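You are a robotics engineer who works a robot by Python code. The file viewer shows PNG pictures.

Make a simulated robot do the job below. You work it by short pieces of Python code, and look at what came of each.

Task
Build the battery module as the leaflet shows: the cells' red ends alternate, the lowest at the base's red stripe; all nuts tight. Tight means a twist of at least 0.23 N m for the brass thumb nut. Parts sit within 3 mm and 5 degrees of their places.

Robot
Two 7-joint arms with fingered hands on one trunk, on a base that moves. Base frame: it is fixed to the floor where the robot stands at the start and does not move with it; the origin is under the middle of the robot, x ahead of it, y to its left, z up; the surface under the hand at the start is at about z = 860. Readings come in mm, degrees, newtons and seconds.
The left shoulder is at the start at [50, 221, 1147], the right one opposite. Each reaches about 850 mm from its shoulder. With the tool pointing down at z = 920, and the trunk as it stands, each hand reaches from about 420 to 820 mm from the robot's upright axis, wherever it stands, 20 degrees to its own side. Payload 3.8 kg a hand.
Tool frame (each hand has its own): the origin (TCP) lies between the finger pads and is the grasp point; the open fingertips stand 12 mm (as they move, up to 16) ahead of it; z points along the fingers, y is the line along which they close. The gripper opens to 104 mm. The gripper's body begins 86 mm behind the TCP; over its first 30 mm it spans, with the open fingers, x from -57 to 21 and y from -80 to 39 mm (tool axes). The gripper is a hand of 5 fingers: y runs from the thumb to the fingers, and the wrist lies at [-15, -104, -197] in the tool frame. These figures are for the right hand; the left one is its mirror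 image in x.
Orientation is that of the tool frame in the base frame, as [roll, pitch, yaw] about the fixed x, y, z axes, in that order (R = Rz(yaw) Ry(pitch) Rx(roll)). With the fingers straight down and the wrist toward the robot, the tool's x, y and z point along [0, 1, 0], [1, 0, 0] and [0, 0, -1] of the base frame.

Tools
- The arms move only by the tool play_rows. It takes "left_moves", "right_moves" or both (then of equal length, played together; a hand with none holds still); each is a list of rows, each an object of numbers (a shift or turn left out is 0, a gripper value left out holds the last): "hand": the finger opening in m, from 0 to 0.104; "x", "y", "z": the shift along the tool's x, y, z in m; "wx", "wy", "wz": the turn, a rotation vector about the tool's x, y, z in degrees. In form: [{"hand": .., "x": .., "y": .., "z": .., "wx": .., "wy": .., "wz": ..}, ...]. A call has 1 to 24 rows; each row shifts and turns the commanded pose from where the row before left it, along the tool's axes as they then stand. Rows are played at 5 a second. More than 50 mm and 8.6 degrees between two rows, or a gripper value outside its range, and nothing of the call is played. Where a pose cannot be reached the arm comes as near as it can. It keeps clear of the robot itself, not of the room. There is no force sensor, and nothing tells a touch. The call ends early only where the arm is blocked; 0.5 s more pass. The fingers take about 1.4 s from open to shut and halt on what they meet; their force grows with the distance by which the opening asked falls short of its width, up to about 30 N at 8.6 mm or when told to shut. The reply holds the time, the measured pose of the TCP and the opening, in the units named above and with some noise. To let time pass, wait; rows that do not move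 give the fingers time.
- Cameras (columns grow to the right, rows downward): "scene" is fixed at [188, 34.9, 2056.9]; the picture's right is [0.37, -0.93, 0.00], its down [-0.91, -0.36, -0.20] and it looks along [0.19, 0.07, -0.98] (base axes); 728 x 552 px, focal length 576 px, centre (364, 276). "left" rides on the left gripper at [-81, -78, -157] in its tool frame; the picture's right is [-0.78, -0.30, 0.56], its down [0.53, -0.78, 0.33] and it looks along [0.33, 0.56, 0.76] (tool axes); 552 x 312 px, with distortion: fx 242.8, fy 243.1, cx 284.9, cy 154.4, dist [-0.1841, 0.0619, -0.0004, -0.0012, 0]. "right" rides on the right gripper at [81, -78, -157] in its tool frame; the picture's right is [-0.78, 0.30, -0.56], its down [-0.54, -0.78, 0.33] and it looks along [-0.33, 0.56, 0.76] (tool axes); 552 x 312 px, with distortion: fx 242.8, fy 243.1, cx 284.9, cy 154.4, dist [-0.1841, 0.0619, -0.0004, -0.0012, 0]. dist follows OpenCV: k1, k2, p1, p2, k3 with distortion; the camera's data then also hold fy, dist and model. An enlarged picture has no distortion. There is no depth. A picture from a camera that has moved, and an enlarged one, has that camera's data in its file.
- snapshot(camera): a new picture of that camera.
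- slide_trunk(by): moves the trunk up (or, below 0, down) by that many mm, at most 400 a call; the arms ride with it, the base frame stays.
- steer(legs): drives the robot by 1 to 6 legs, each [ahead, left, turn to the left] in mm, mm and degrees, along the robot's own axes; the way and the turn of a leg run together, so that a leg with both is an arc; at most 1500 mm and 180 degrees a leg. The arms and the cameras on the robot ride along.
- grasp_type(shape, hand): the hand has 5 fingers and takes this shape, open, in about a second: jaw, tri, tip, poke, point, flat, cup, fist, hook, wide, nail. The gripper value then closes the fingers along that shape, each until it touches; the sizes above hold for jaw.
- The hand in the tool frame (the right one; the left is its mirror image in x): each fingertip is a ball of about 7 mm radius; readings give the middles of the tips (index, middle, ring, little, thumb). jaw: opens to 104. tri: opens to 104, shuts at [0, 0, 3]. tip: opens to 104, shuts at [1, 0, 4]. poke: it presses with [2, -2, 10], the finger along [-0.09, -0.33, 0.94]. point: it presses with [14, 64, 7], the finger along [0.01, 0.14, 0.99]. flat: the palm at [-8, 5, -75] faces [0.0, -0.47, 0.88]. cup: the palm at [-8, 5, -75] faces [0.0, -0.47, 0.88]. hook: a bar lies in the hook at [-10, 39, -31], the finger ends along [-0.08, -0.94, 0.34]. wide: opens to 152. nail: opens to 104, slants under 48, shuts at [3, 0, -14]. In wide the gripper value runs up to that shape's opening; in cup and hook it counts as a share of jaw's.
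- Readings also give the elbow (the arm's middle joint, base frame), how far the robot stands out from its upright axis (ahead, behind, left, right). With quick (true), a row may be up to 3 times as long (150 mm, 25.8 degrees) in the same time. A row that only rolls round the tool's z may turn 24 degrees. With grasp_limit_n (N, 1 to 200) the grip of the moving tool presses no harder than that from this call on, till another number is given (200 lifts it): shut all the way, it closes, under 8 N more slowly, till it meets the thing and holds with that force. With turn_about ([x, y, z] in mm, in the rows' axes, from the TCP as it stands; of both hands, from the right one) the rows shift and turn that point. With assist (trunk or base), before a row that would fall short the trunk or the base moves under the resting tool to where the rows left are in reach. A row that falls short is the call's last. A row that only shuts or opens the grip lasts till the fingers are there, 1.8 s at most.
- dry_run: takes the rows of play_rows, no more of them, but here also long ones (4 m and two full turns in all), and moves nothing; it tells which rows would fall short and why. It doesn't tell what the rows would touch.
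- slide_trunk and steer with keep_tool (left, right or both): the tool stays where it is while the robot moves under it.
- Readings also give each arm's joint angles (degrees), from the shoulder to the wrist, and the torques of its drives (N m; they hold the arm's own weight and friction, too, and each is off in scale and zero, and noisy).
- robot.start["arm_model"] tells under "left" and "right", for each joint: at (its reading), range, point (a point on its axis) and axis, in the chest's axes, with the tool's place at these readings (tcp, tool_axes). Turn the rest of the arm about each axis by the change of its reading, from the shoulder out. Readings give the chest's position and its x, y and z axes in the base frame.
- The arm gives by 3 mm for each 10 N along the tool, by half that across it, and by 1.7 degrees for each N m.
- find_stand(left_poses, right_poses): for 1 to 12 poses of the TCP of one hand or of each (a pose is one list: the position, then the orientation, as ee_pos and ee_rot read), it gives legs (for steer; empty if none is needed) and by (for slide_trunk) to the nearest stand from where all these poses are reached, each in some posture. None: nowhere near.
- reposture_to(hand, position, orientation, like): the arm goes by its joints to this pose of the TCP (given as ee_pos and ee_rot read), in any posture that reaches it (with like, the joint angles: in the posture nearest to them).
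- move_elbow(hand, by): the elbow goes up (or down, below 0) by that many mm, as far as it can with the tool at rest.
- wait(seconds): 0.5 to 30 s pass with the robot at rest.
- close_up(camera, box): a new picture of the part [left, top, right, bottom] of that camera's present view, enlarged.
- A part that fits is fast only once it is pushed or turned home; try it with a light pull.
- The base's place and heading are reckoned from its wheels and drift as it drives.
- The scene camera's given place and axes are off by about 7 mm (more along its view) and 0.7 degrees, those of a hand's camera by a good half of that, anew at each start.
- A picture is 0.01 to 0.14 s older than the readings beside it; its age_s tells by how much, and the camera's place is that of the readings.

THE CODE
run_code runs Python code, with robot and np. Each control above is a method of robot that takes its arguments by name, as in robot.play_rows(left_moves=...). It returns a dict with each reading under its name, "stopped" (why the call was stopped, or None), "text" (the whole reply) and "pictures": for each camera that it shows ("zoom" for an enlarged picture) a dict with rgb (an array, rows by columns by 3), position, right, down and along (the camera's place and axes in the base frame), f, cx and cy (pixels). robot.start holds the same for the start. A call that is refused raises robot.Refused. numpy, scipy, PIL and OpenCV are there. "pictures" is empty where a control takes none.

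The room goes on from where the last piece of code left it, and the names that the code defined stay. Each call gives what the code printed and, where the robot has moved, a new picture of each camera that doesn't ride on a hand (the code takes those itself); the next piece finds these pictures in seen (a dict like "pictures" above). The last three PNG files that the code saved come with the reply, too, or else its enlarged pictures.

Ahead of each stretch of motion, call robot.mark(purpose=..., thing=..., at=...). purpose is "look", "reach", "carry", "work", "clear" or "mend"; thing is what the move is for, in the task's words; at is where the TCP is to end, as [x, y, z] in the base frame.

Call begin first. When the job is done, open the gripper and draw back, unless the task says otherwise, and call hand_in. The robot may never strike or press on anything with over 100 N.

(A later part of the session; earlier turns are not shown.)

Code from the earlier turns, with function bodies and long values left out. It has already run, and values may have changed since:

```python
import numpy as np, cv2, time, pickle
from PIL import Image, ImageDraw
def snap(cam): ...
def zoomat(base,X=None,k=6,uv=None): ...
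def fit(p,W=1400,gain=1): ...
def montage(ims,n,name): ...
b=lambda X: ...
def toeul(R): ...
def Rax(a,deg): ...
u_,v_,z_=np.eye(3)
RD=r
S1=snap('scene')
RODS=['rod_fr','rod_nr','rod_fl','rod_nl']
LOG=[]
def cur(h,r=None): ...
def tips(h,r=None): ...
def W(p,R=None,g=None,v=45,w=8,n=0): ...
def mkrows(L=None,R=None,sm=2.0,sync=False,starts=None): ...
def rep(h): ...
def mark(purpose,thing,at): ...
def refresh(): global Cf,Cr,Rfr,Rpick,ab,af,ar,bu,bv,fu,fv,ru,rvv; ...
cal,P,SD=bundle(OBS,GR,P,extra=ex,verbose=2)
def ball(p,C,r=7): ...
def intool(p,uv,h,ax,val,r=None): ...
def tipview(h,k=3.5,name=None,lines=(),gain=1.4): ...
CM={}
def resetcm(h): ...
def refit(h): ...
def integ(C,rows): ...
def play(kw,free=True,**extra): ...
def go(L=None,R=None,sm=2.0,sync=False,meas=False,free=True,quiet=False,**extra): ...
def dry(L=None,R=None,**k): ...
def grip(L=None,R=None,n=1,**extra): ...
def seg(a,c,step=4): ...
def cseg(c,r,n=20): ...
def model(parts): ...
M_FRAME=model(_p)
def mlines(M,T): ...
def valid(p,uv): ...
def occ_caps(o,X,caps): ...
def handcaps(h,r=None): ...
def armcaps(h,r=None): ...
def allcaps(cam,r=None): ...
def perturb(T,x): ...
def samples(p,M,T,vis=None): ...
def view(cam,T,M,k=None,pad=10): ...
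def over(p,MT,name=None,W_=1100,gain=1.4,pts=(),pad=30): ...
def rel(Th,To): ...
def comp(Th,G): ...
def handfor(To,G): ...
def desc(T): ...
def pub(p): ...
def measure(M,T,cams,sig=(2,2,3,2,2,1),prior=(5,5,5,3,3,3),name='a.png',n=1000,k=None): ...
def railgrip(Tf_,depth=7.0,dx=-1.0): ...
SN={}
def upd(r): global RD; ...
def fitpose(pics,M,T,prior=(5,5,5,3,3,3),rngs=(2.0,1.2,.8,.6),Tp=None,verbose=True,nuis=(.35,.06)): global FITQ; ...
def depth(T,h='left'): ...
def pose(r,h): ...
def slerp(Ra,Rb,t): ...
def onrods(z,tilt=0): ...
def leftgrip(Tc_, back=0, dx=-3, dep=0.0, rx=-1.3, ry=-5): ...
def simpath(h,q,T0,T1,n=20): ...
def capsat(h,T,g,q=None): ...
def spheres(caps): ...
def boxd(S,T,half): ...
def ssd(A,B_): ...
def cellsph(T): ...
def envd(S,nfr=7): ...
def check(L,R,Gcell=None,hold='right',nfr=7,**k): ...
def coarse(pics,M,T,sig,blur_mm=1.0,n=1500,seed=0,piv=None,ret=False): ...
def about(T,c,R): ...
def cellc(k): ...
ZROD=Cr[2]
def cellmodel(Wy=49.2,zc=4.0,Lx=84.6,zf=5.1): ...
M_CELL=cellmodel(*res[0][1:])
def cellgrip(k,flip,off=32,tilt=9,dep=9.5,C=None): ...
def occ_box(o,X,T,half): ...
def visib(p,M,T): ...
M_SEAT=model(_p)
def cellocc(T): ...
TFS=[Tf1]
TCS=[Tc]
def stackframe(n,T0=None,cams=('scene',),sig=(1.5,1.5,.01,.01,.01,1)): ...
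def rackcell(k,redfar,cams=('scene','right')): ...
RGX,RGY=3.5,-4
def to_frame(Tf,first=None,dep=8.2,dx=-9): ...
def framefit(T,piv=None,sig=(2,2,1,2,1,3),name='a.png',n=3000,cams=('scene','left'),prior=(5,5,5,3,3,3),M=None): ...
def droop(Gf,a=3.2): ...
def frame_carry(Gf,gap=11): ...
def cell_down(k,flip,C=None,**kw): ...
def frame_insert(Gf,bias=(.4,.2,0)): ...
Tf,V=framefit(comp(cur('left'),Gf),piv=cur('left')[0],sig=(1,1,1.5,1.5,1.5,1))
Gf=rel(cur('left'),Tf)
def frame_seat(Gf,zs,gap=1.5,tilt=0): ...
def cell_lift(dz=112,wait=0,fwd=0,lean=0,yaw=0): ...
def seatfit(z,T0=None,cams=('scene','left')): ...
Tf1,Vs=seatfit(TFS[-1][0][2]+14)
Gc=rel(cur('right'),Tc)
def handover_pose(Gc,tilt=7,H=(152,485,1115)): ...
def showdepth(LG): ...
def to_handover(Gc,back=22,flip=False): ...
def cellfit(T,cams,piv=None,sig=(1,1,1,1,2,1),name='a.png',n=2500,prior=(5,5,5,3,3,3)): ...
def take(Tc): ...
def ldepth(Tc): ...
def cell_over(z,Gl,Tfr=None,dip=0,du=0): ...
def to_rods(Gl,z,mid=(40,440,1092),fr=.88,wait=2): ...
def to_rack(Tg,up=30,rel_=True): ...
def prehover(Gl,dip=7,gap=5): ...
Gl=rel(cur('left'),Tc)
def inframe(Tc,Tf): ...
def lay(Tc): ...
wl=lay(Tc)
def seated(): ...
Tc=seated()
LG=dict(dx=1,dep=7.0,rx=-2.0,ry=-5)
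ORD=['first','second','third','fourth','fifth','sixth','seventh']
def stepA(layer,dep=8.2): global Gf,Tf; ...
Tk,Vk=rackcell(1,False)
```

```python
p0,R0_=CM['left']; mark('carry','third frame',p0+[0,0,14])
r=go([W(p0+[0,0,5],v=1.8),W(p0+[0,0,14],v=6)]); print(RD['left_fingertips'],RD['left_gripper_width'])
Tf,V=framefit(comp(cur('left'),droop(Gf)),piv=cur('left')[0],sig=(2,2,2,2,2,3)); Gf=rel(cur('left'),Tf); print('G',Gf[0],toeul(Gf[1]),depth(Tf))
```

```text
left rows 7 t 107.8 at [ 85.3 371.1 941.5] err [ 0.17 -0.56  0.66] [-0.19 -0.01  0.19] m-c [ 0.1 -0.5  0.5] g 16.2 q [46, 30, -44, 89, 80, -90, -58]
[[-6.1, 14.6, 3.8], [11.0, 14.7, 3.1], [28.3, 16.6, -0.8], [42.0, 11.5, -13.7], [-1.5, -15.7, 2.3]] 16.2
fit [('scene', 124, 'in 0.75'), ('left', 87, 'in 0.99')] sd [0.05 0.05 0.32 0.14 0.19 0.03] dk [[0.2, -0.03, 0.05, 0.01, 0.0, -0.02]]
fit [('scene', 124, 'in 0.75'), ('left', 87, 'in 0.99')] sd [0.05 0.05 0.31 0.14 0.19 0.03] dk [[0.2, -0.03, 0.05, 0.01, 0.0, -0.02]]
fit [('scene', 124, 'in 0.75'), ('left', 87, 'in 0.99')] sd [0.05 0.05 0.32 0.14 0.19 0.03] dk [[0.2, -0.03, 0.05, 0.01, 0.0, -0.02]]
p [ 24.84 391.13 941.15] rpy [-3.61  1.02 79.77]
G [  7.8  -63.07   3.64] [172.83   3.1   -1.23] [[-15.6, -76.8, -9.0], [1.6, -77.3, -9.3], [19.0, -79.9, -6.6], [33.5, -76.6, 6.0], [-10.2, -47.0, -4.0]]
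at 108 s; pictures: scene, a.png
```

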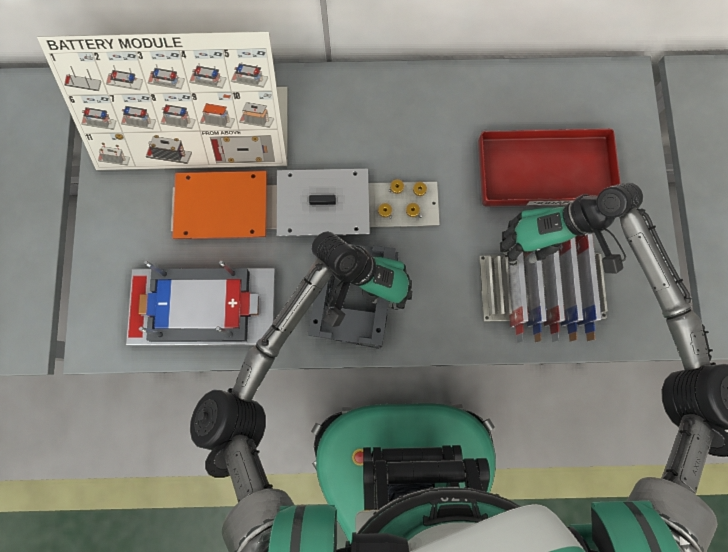

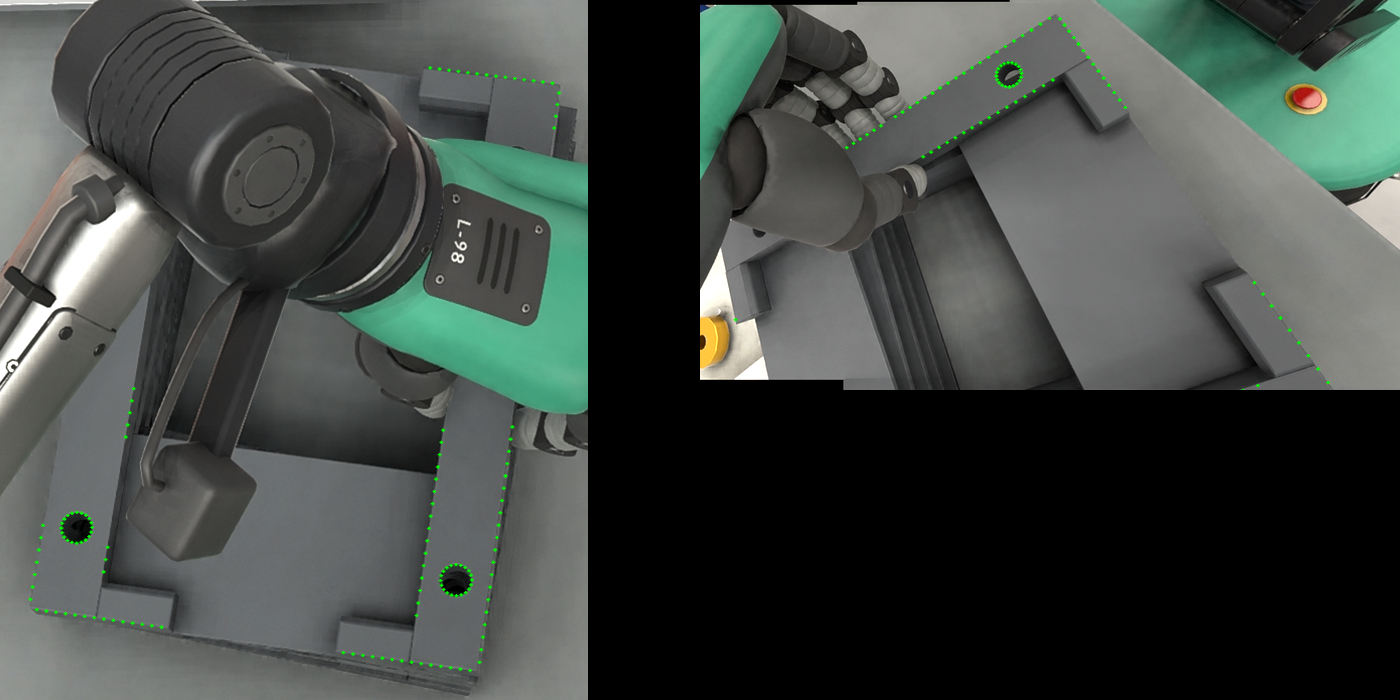

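```python
def frame_carry(Gf,gap=11,dr=3.2,lifted=False):
    Th=handfor(onrods(ZROD+14+gap),droop(Gf,dr)); p0,R0_=CM['left']; pu=p0+[-25,8,0]; pu[2]=max(1030,p0[2]+60)
    return ([] if lifted else [W(p0+[0,0,5],v=2.5)])+[W(p0+[0,0,30],v=16),W(pu,slerp(R0_,Th[1],.15),v=36,w=7.5),W(Th[0]+[25,0,30],slerp(R0_,Th[1],.96),v=36,w=8),W(*Th,v=16,w=4)]
def stepB(layer,k,flip,dr=3.2,lifted=False,tilt=10):
    global Tf,Gf
    wl=frame_carry(Gf,dr=dr,lifted=lifted); Ck=Tk[0]+Tk[1][:,1]*50-[0,0,50]; wr=cell_down(k,flip,Ck,tilt=tilt)
    check(wl,wr,None,nfr=7-layer)
    mark('carry',ORD[layer-1]+' frame',wl[-1]['p']); go(wl,wr)
    Tf,V=framefit(comp(cur('left'),droop(Gf,dr)),piv=cur('left')[0],sig=(1.5,1.5,1.5,2,2,2),name=None); Gf=rel(cur('left'),Tf); print('G',Gf[0],toeul(Gf[1]),depth(Tf)); q=min(FITQ)
    print('R',depth(Tk,'right'))
    montage([over(v,[(M_FRAME,Tf)],W_=600) for v in V]+[cv2.resize(tipview('right'),(600,342))],3,'a.png'); assert q>.8
    e=Tf[0]-onrods(ZROD+25)[0]; print('off',e.round(1)); assert np.abs(e[:2]).max()<5
    low=(Tf[0]+np.array([[x,y,-14] for x in(70,-70) for y in(62,-62)])@Tf[1].T)[:,2].min()-ZROD; print('lowest hole over rod',low.round(1)); assert low>2
def stepC(layer):
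    global Tf,Gf
    mark('carry',ORD[layer-1]+' frame',handfor(onrods(TFS[-1][0][2]+14),Gf)[0])
    go(frame_insert(Gf),[W(None,g=0,n=1),W(None,n=5)],meas='left',free=False); print(RD['right_fingertips'],RD['right_gripper_width'])
    G0=Gf; Tf,V=framefit(comp(cur('left'),Gf),piv=cur('left')[0],sig=(1,1,1.5,1.5,1.5,1),name='b.png'); Gf=rel(cur('left'),Tf); print('G',Gf[0],toeul(Gf[1]),depth(Tf))
    hz=(Tf[0]+np.array([[x,y,-14] for x in(70,-70) for y in(62,-62)])@Tf[1].T)[:,2]-ZROD; print('holes',hz.round(1)); assert hz.max()<-5 and min(FITQ)>.75
stepB(3,1,False,dr=.5,lifted=True)
```

```text
left rows 19 [ 34.  64. -17.  88.  68. -76.   5.] marg 22.0 minj6 76.0 step 7.0 e 0.0
right rows 19 [ 64.  40. -61.  67. 105. -85. -66.] marg 28.0 minj6 85.0 step 1.0 e 0.0
{'l_rods': (33, 13), 'l_stack': (14, 0), 'r_rack': (-20, 6)}
left rows 19 t 112.1 at [-279.9  442.7 1031.3] err [-0.89 -0.88 -0.4 ] [-0.04  0.27  0.04] m-c [-0.8 -0.7 -0.3] g 16.3 q [33, 65, -16, 89, 68, -76, 5]
right rows 19 t 112.1 at [353.3 434.  961.8] err [-0.81 -0.46  0.56] [-0.01  0.03 -0.05] m-c [-0.7 -0.4  0.5] g 18.2 q [64, 40, -61, 68, 104, -85, -66]
fit [('scene', 177, 'in 0.95'), ('left', 86, 'in 0.97')] sd [0.09 0.06 0.33 0.13 0.14 0.03] dk [[0.28, 0.02, -0.17, -0.02, 0.0, -0.0]]
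p [-290.65  380.98 1034.69] rpy [ -0.23   1.43 178.45]
G [  8.   -62.07   4.46] [172.06   1.42  -0.99] [[-16.8, -75.5, -9.3], [0.6, -76.9, -9.4], [19.1, -78.9, -6.2], [33.2, -75.8, 6.9], [-10.2, -46.1, -4.0]]
R [[-25.1, 40.7, 18.2], [-43.0, 38.4, 18.1], [-59.9, 39.3, 18.2], [-75.9, 48.2, 20.1], [-31.0, 40.9, -14.9]]
off [-1.   0.  -0.7]
lowest hole over rod 8.3
at 112 s; pictures: scene, a.png
```

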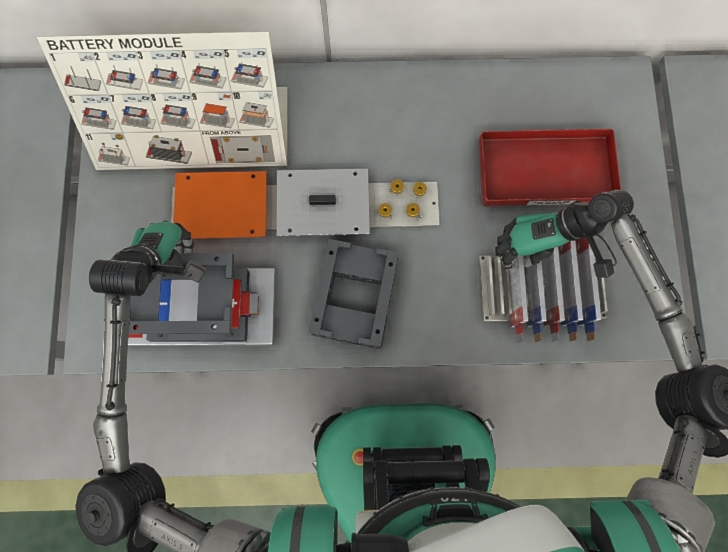

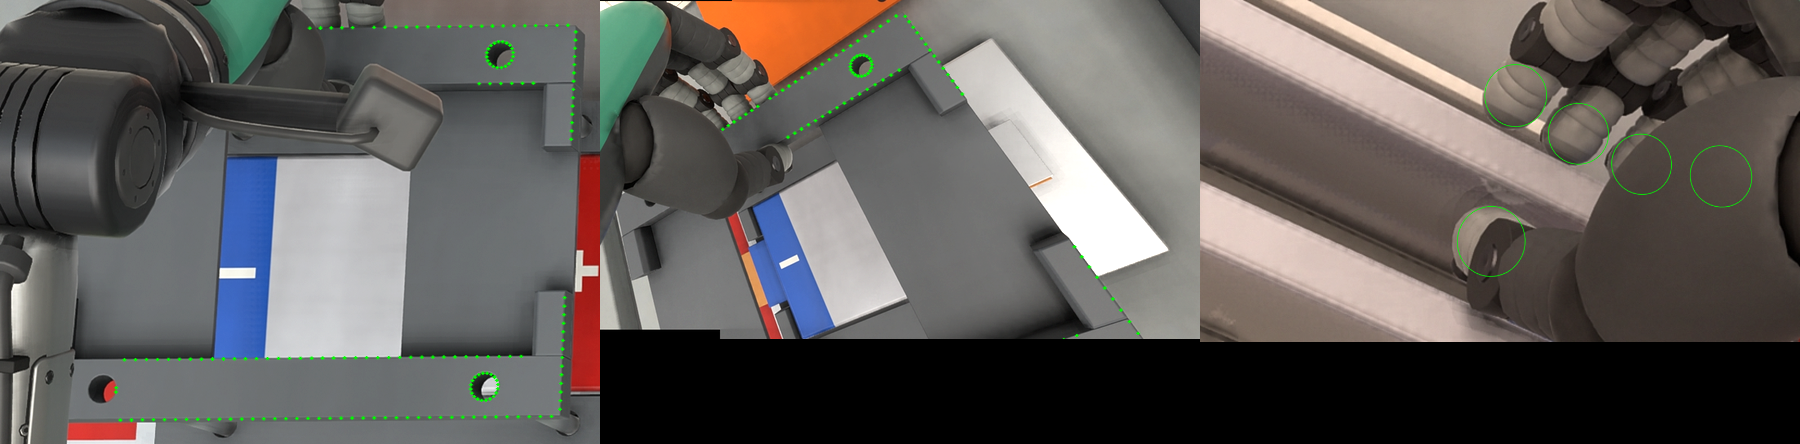

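```python
def stepD(layer,flip):
    global Tf1,Tc,Gc
    Gc0=rel(cur('right'),Tk); wl=frame_seat(Gf,TFS[-1][0][2]+14); n=len(mkrows(wl,None,starts={'left':cur('left')})[0]['left_moves'])
    wr=cell_lift(120,max(0,n-14),60,8) if flip else cell_lift(120,max(0,n-13))
    check(wl,wr,None,nfr=7-layer)
    go(wl,wr,meas='left'); print(RD['right_fingertips'],RD['right_gripper_width'])
    Tf1,Vs=seatfit(TFS[-1][0][2]+14); q=min(FITQ)
    Tc,V=cellfit(comp(cur('right'),Gc0),('scene','right'),piv=cur('right')[0],sig=(1.5,1.5,1.5,4,2,4),n=4000,name=None); print('R',depth(Tc,'right'))
    montage([over(v,[(M_SEAT,Tf1)],W_=480) for v in Vs]+[over(v,[(M_CELL,Tc)],W_=480) for v in V],4,'a.png')
    assert q>.8 and abs(Tf1[0][2]-TFS[-1][0][2]-14)<1; TFS.append(Tf1); Gc=rel(cur('right'),Tc)
stepC(3); stepD(3,False)
```

```text
left rows 8 t 114.0 at [-277.7  443.8 1009.5] err [ 0.94  0.92 -0.02] [ 0.08 -0.08  0.03] m-c [ 0.1  0.2 -0.4] g 16.3 q [31, 64, -18, 89, 66, -73, 5]
right rows 8 t 114.0 at [354.4 434.8 961.3] err [ 0.43  0.48 -0.02] [ 0.04 -0.05  0.14] m-c [ 0.4  0.5 -0. ] g 4.1 q [64, 40, -61, 67, 104, -85, -66]
[[10.4, 7.9, 3.7], [-11.1, 9.0, 2.4], [-26.3, 8.6, 0.3], [-41.9, 8.6, -12.9], [1.6, -10.8, 2.3]] 4.1
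fit [('scene', 166, 'in 0.95'), ('left', 83, 'in 0.94')] sd [0.1  0.09 0.55 0.17 0.23 0.04] dk [[0.28, -0.11, 0.05, -0.01, 0.0, 0.01]]
p [-288.86  381.93 1012.27] rpy [ -0.31   0.3  178.46]
G [  8.58 -62.07   5.47] [171.83   1.21  -0.95] [[-17.3, -75.6, -8.7], [0.1, -77.0, -8.7], [17.6, -77.1, -5.4], [32.6, -76.0, 7.8], [-10.8, -46.2, -3.2]]
holes [-12.8 -12.2 -12.1 -11.4]
left rows 18 [ 35.  64. -18.  90.  66. -77.   6.] marg 38.0 minj6 63.0 step 4.0 e 0.0
right rows 18 [ 74.  41. -58.  72. 108. -94. -56.] marg 21.0 minj6 85.0 step 2.0 e 0.0
{'l_rods': (14, 7), 'l_table': (42, 10), 'r_rack': (-20, 0)}
left rows 18 t 118.0 at [-276.4  442.6 1037.6] err [ 0.07 -0.21  1.58] [ 0.05 -0.3   0.  ] m-c [ 0.2 -0.   1.1] g 38.6 q [34, 64, -17, 90, 66, -78, 6]
right rows 18 t 118.0 at [ 354.   433.4 1082.2] err [ 0.09 -0.98  0.89] [ 0.12  0.14 -0.29] m-c [ 0.1 -0.8  0.8] g 4.2 q [74, 42, -58, 72, 108, -94, -56]
[[7.4, 9.9, 4.5], [-11.1, 9.0, 2.4], [-26.2, 5.8, -0.8], [-42.2, 6.7, -13.3], [1.0, -9.9, 2.1]] 4.2
fit [('scene', 213, 'in 0.79'), ('left', 211, 'in 0.65')] sd [0.08 0.04 0.33 0.02 0.02 0.02] dk [[0.41, 0.46, -0.04, -0.01, 0.01, -0.05]]
seat p [-286.81  378.39  921.97] rpy [ -0.01  -0.01 178.45]
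fit [('scene', 117, 'in 0.79'), ('right', 117, 'in 0.99')] sd [0.17 0.08 0.43 0.07 0.08 0.1 ] dk [[0.9, -0.65, 0.04, 0.02, -0.05, 0.04]]
fit [('scene', 117, 'in 0.79'), ('right', 117, 'in 0.99')] sd [0.17 0.08 0.43 0.07 0.08 0.1 ] dk [[0.9, -0.65, 0.04, 0.02, -0.05, 0.04]]
fit [('scene', 117, 'in 0.79'), ('right', 117, 'in 0.99')] sd [0.17 0.08 0.43 0.07 0.08 0.1 ] dk [[0.9, -0.65, 0.04, 0.02, -0.05, 0.04]]
p [ 352.84  408.2  1033.1 ] rpy [ 93.82   9.24 -98.58]
R [[-22.9, 43.5, 8.5], [-41.0, 39.6, 10.3], [-56.6, 37.5, 9.4], [-75.6, 44.3, 12.2], [-32.3, 42.0, -10.2]]
Traceback (most recent call last):
  File "code88", line 12, in <module>
    stepC(3); stepD(3,False)
              ~~~~~^^^^^^^^^
  File "code88", line 11, in stepD
    assert q>.8 and abs(Tf1[0][2]-TFS[-1][0][2]-14)<1; TFS.append(Tf1); Gc=rel(cur('right'),Tc)
           ^^^^^^^^^^^^^^^^^^^^^^^^^^^^^^^^^^^^^^^^^^
AssertionError
at 118 s; pictures: scene, b.png, a.png
```

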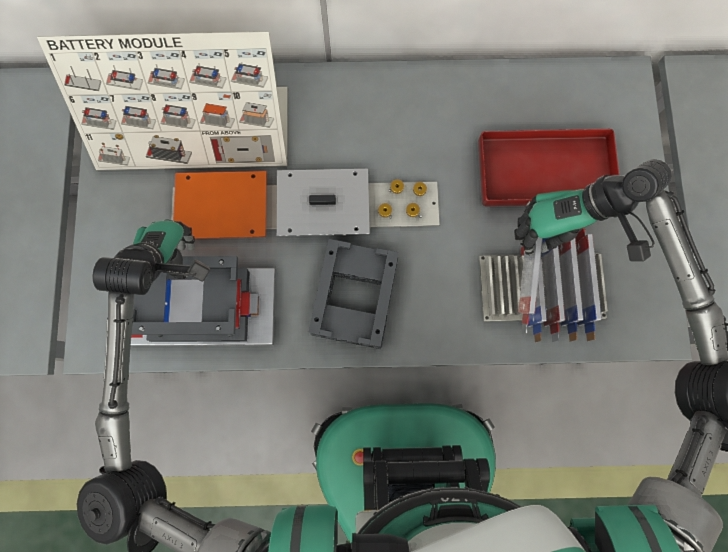

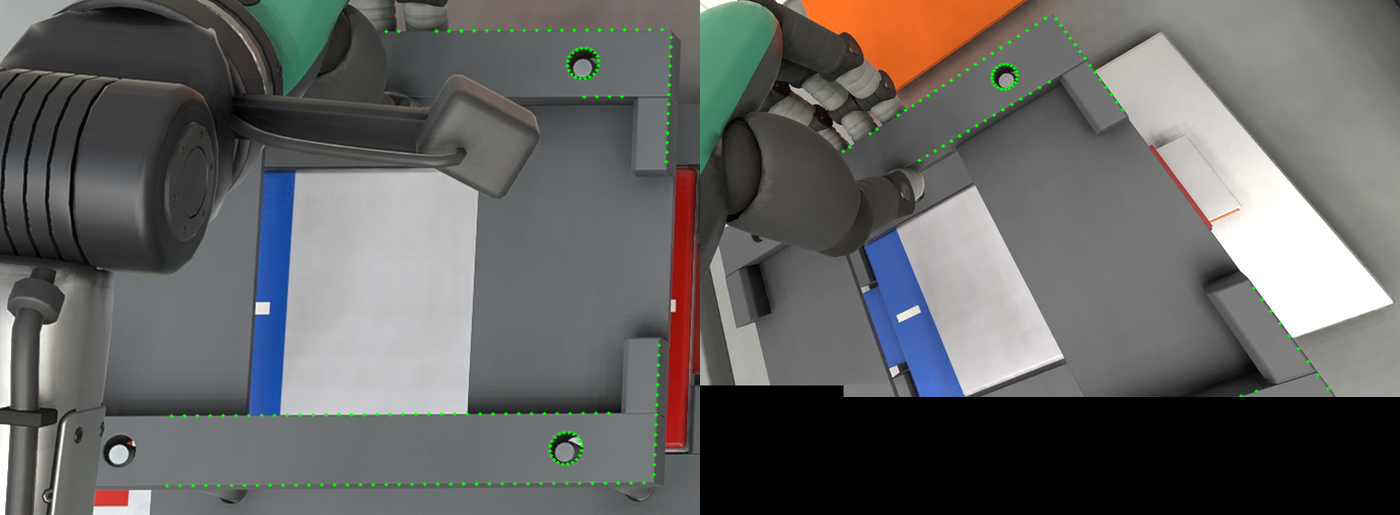

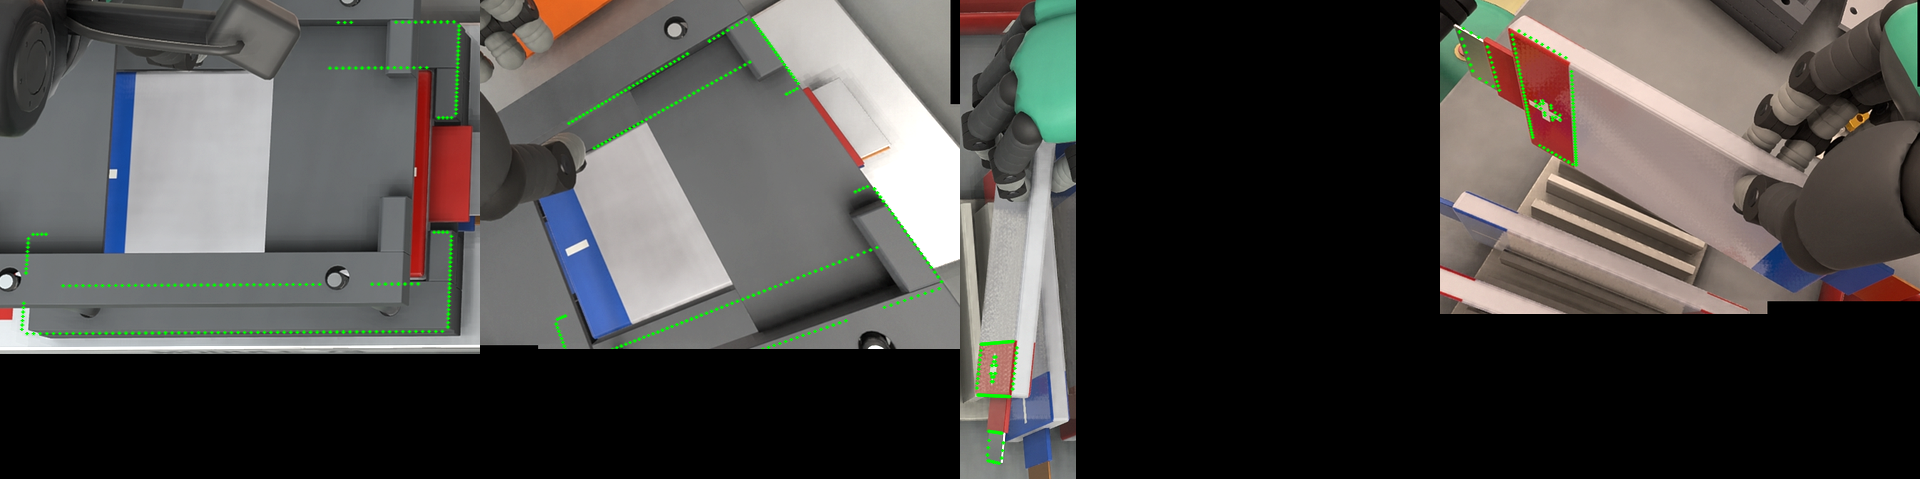

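```python
Gc=rel(cur('right'),Tc)
Tf,V=framefit(onrods(1011),sig=(1,1,3,2,2,1),name=None); 
Hs=(Tf[0]+np.array([[x,y,0] for x in(70,-70) for y in(62,-62)])@Tf[1].T)
for hh in Hs:
    n=min(RODS,key=lambda n:np.linalg.norm(b(P[n])[:2]-hh[:2])); print(n,(hh-b(P[n])).round(2))
ims=[fit(zoomat(S1,P[n],k=14),480,1.6)['rgb'] for n in RODS]+[fit(zoomat(SN['left'],P[n],k=6),480,1.6)['rgb'] for n in('rod_fr','rod_nr')]+[fit(zoomat(SN['right'],P['rod_fr']-[0,0,30],k=6),480,1.6)['rgb']]
montage(ims,4,'b.png'); montage([over(v,[(M_FRAME,Tf)],W_=800) for v in V],2,'a.png')
print(LOG[-1]['text'][:1500])
```

```text
fit [('scene', 178, 'in 0.93'), ('left', 115, 'in 0.94')] sd [0.08 0.06 0.33 0.13 0.14 0.03] dk [[-0.06, -0.05, 0.16, -0.0, 0.0, 0.0]]
p [-289.03  382.11 1008.45] rpy [ -0.04   0.46 178.42]
rod_nl [ 0.63  1.21 -2.55]
rod_fl [ 0.68  1.2  -2.48]
rod_nr [ 0.61  1.15 -1.44]
rod_fr [ 0.67  1.12 -1.38]
t: 118.0
left_ee_pos: [299.3, 426.8, 1038.4]
left_ee_rot: [-171.8, 1.6, 110.8]
left_gripper_width: 38.6
left_shape: wide
left_fingertips: [[-6.8, 26.5, 3.7], [11.5, 26.0, 4.0], [27.8, 27.8, 0.3], [43.4, 28.0, -12.1], [0.0, -27.2, 3.2]]
left_joint angles: [34.1, 64.4, -16.7, 90.0, 66.2, -77.5, 5.8]
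left_joint torques: [12.63, 9.43, 6.91, 2.24, -0.12, 0.6, -0.05]
left_elbow: [-82.4, 307.6, 1166.4]
right_ee_pos: [538.2, -155.6, 1081.5]
right_ee_rot: [179.9, -9.9, -157.8]
right_gripper_width: 4.2
right_shape: jaw
right_fingertips: [[7.4, 9.9, 4.5], [-11.1, 9.0, 2.4], [-26.2, 5.8, -0.8], [-42.2, 6.7, -13.3], [1.0, -9.9, 2.1]]
right_joint angles: [73.6, 41.8, -57.6, 72.2, 107.7, -93.7, -56.2]
right_joint torques: [15.34, 2.02, 8.07, 1.84, 1.19, 0.4, -0.08]
right_elbow: [381.0, -447.6, 1203.7]
left joints allow a turn about the tool's z of: [80.0, -150.0]
right joints allow a turn about the tool's z of: [220.0, -40.0]
trunk travel left (down, up): [-336.0, 120.0]
robot x, y, heading: [2.9, -181.7, 22.6]
stands out: [607.0, 361.0, 548.0, 473.0]
chest position: [-17.4, -186.2, 1265.6]
chest axes: [[0.9213, 0.3868, -0.04], [-0.3871, 0.922, 0.0001], [0.0369, 0.0154, 0.9992]]
at 118 s; pictures: b.png, a.png
```

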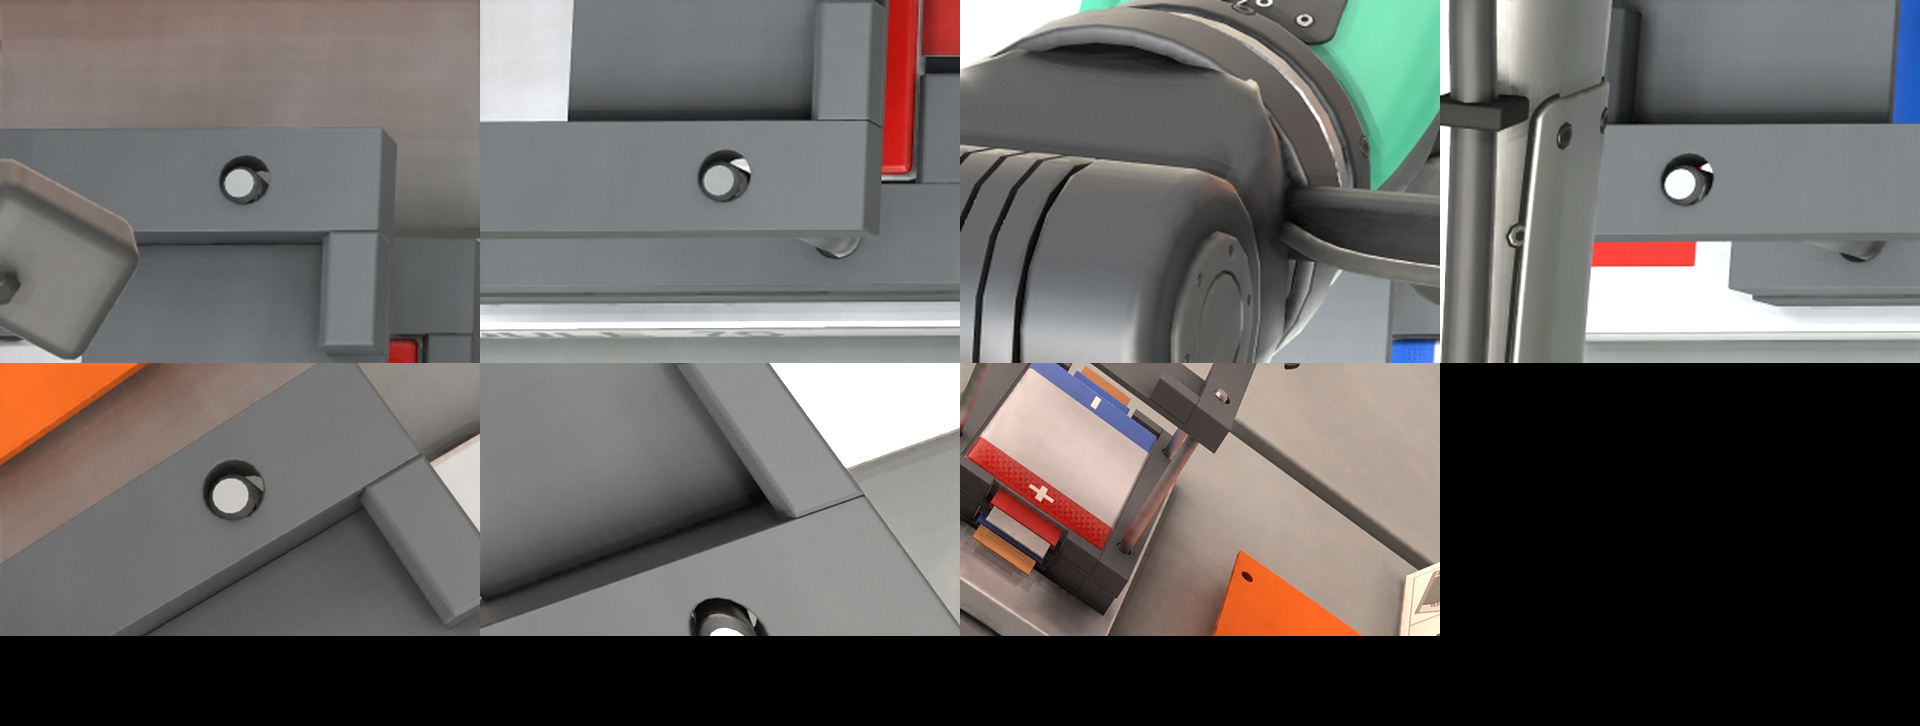

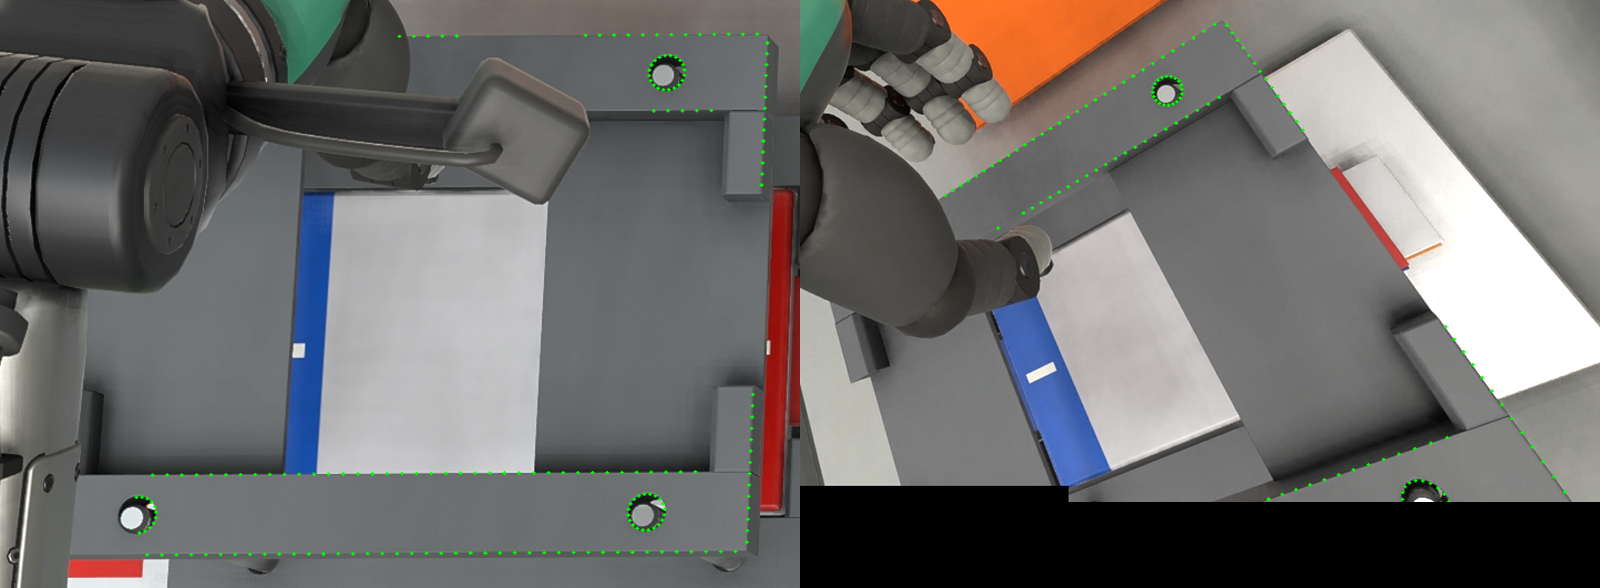

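```python
import inspect,os
s=snap('scene'); Image.fromarray(s['rgb']).resize((1456,1104)).save('a.png')
l=snap('left'); Image.fromarray(l['rgb']).resize((1104,624)).save('b.png')
print(desc(Tf)); rep('left'); rep('right'); print(Cr,ab,ZROD,RD['left_fingertips'])
```

```text
p [-289.03  382.11 1008.45] rpy [ -0.04   0.46 178.42]
left p [-276.44  442.55 1037.58] y [0.0441, 0.9891, -0.1406] z [0.0223, -0.1417, -0.9897] g 38.6 q [34.1, 64.4, -16.7, 90.0, 66.2, -77.5, 5.8]
right p [ 354.01  433.37 1082.2 ] y [-0.9999, 0.0151, 0.0027] z [-0.0052, -0.1716, -0.9852] g 4.2 q [73.6, 41.8, -57.6, 72.2, 107.7, -93.7, -56.2]
[-289.68  380.94 1010.41] -1.5538209331731074 1010.4079343455313 [[-6.8, 26.5, 3.7], [11.5, 26.0, 4.0], [27.8, 27.8, 0.3], [43.4, 28.0, -12.1], [0.0, -27.2, 3.2]]
at 118 s; pictures: a.png, b.png
```

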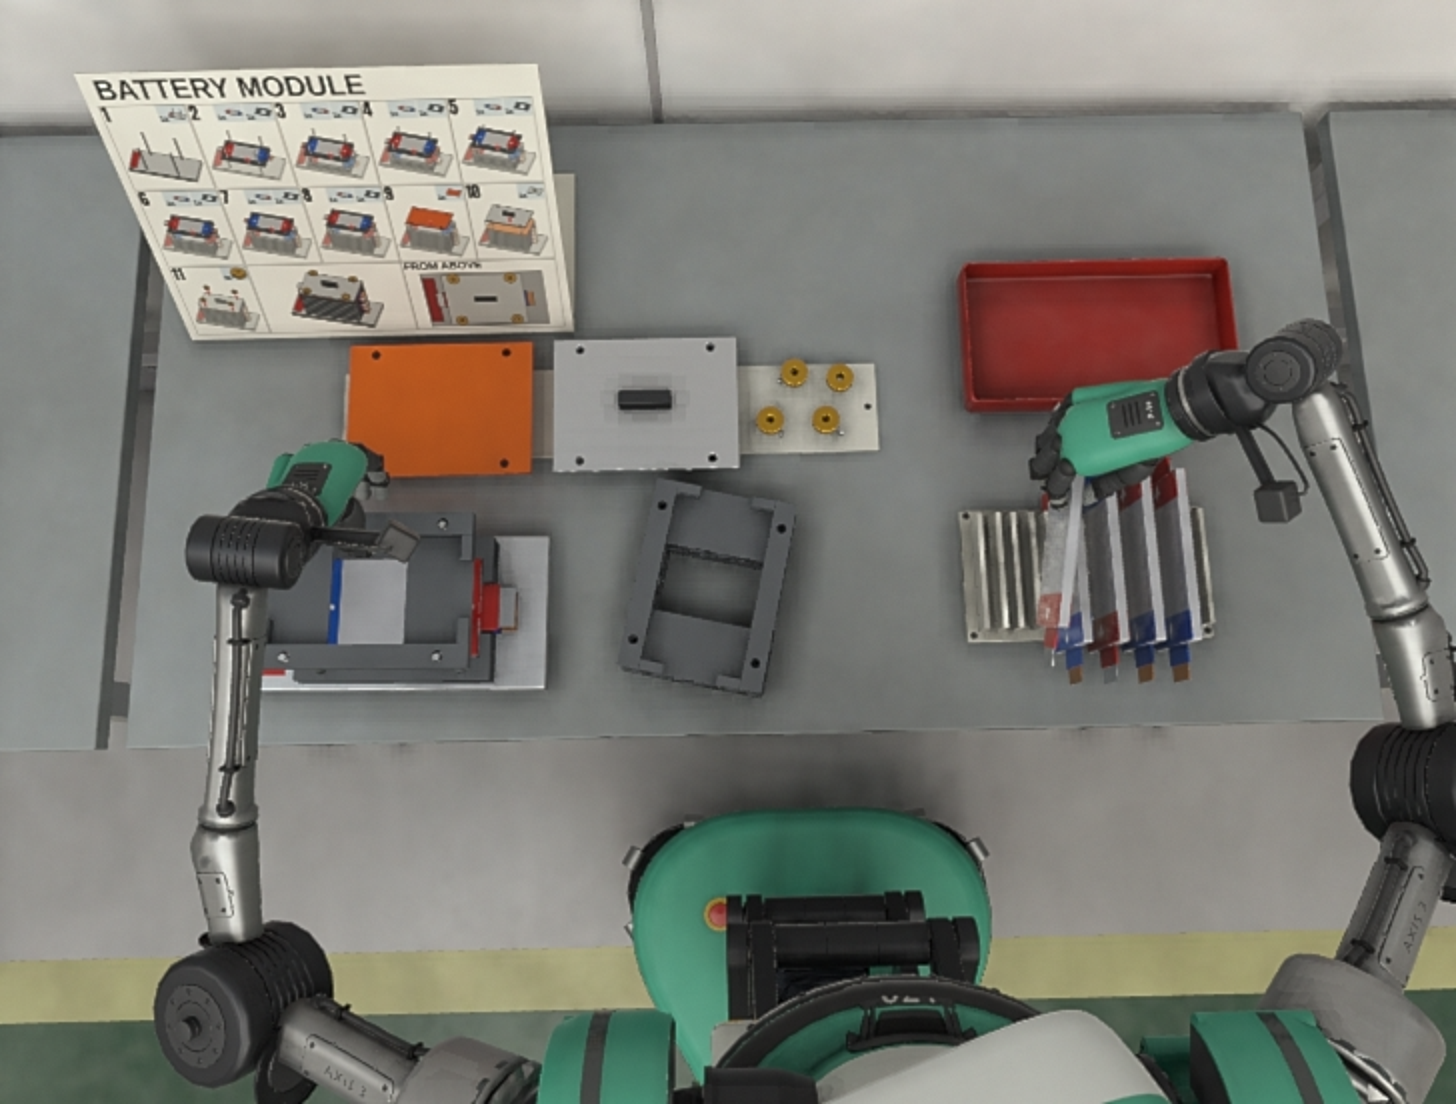

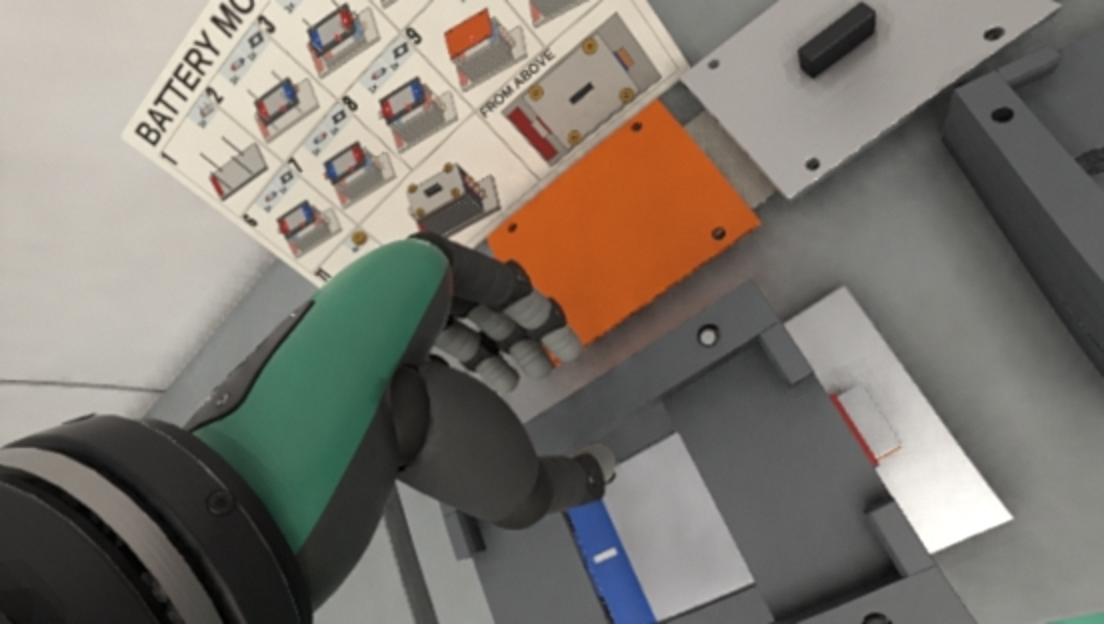

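```python
print(RGX,RGY)
Tf,V=framefit(Tf,name='b.png',sig=(.5,.5,.5,.5,.5,.5)); print('off',(Tf[0]-onrods(1008.4)[0]).round(2))
pg,Rg=railgrip(onrods(Tf[0][2]),depth=8.0,dx=-9)
wl=[W(pg+[0,0,16],Rg,v=14,w=4),W(pg,v=9)]
mark('mend','third frame',pg); go(wl); print(depth(Tf))
Image.fromarray(tipview('left')).save('a.png')
```

```text
3.5 -4
fit [('scene', 178, 'in 0.92'), ('left', 117, 'in 0.93')] sd [0.08 0.06 0.33 0.13 0.14 0.03] dk [[-0.08, -0.02, 0.01, -0.01, 0.0, 0.01]]
p [-289.02  382.09 1008.56] rpy [ -0.02   0.47 178.42]
off [0.66 1.15 0.16]
left rows 6 t 119.5 at [-277.2  442.  1003.8] err [ 2.06 -0.91 -0.04] [-0.19 -0.12  0.06] m-c [ 1.9 -0.7 -0. ] g 38.6 q [23, 66, -12, 92, 68, -67, 7]
[[-17.1, -86.4, -9.8], [1.1, -85.8, -11.3], [17.6, -87.7, -8.7], [34.0, -88.6, 2.6], [-10.4, -32.8, -6.3]]
at 120 s; pictures: scene, b.png, a.png
```

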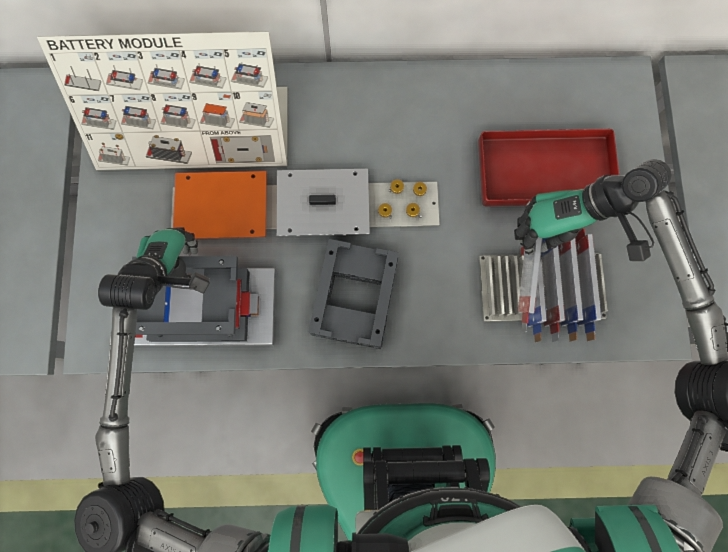

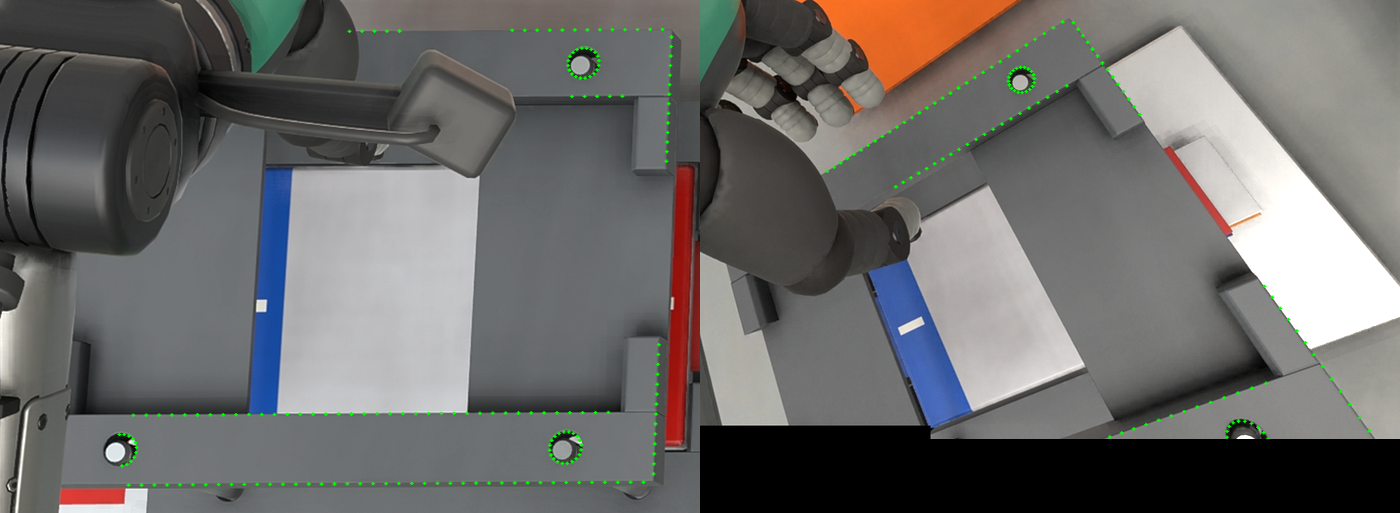

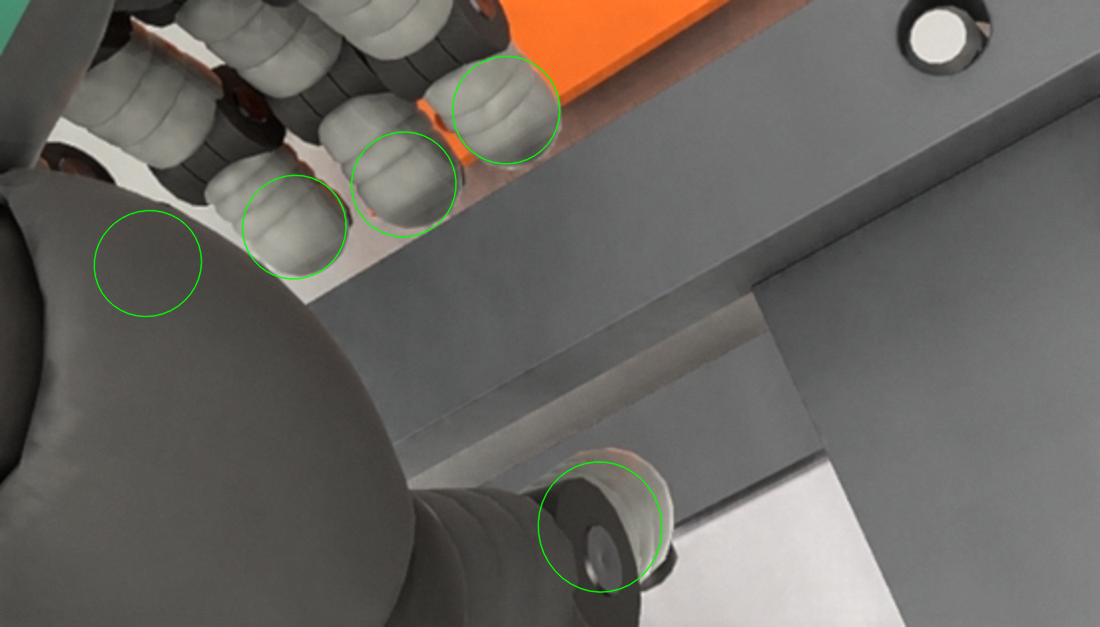

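```python
p0,R0_=CM['left']
go([W(p0+[0,2.0,.3],n=1),W(None,n=1),W(None,g=30,n=.5),W(None,g=0,n=.01),W(None,n=2)],sm=1.0,free=False)
Tf,V=framefit(Tf,piv=cur('left')[0],sig=(1,1,1.5,1.5,1.5,.7),name='a.png'); Gf=rel(cur('left'),Tf); print('G',Gf[0],toeul(Gf[1]),depth(Tf)); print('off',(Tf[0]-onrods(1008.4)[0]).round(2))
```

```text
left rows 6 t 122.8 at [-278.8  445.  1003.9] err [ 0.26  0.33 -0.19] [-0.04 -0.11 -0.11] m-c [ 0.3  0.3 -0.2] g 12.2 q [24, 66, -13, 91, 68, -67, 6]
fit [('scene', 185, 'in 0.86'), ('left', 82, 'in 0.90')] sd [0.12 0.07 0.44 0.21 0.21 0.04] dk [[0.72, 0.61, 0.11, -0.0, -0.0, 0.02]]
p [-289.26  380.03  999.76] rpy [ -5.82  -0.35 178.45]
G [  9.12 -64.86   7.58] [170.61   4.47  -0.13] [[-15.0, -77.9, -7.7], [2.1, -78.5, -9.2], [19.9, -77.7, -8.0], [33.9, -76.8, 5.8], [-8.8, -46.4, -2.3]]
off [ 0.42 -0.91 -8.64]
at 123 s; pictures: scene, a.png
```

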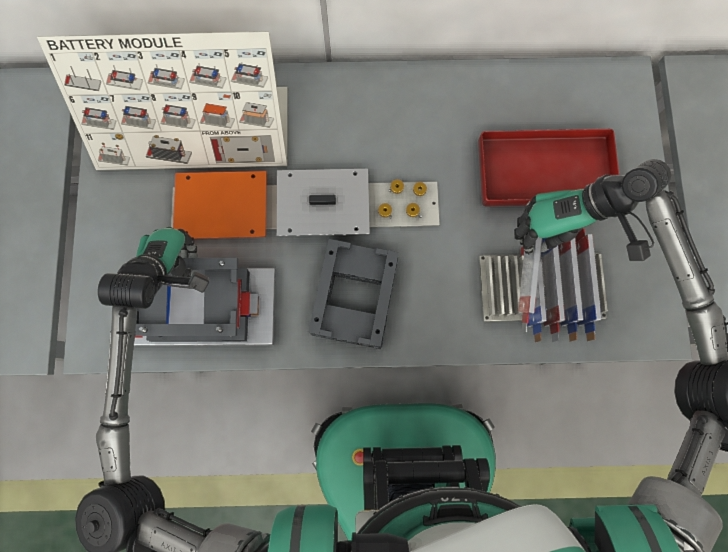

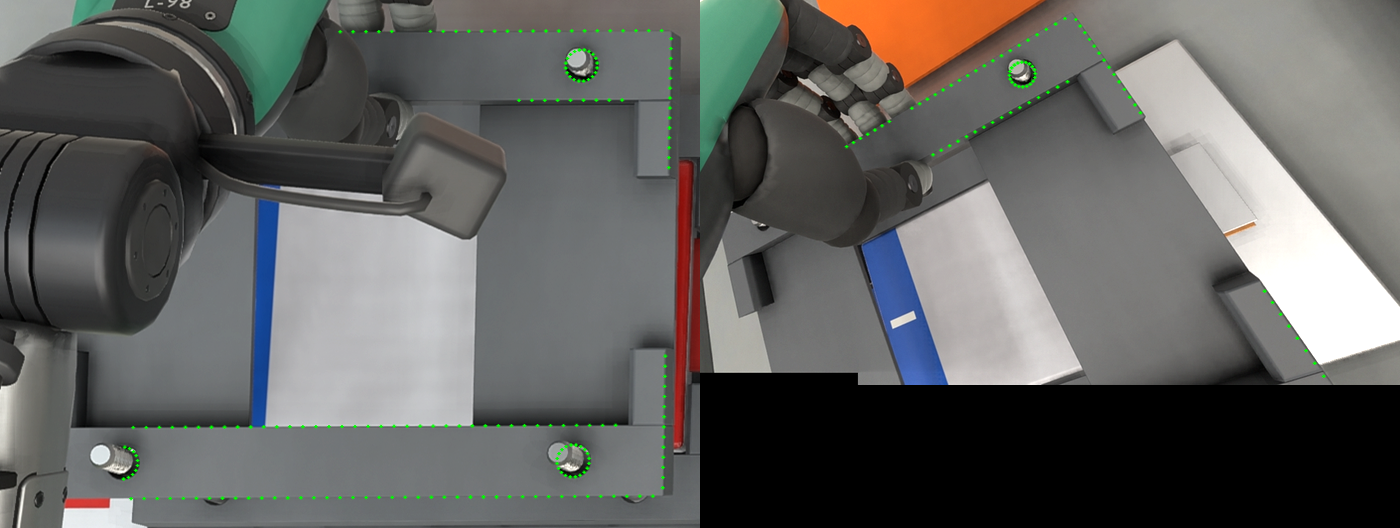

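```python
Tt=onrods(984); Tt=(Tt[0],slerp(Tt[1],Tf[1],.3))
Th=handfor(Tt,Gf); print(Th[0],cur('left')[0])
mark('mend','third frame',handfor(onrods(923.4),Gf)[0])
go([W(*Th,v=8,w=2)],meas='left',free=False)
Tf,V=framefit(comp(cur('left'),Gf),piv=cur('left')[0],sig=(1,1,1.5,2.5,1.5,.7),name='a.png'); Gf=rel(cur('left'),Tf); print('G',Gf[0],toeul(Gf[1]),depth(Tf)); print('off',(Tf[0]-onrods(984)[0]).round(2))
```

```text
[-279.26  446.04  983.56] [-278.83  445.   1003.94]
left rows 5 t 124.2 at [-279.5  444.9  983. ] err [-0.23 -1.13 -0.6 ] [ 0.17  0.2  -0.06] m-c [ 0.1 -0.8 -0.8] g 12.2 q [28, 63, -16, 87, 66, -70, 4]
fit [('scene', 184, 'in 0.92'), ('left', 85, 'in 0.88')] sd [0.12 0.07 0.39 0.19 0.15 0.03] dk [[0.92, -0.33, -0.05, -0.01, 0.01, -0.02]]
p [-289.51  380.71  982.9 ] rpy [ -2.33  -0.1  178.92]
G [  8.7  -63.92   7.84] [170.15   4.19  -0.64] [[-15.3, -76.8, -8.0], [1.8, -77.6, -9.4], [19.7, -77.0, -8.1], [33.6, -76.3, 5.8], [-8.8, -45.4, -2.3]]
off [ 0.17 -0.23 -1.1 ]
at 124 s; pictures: scene, a.png
```

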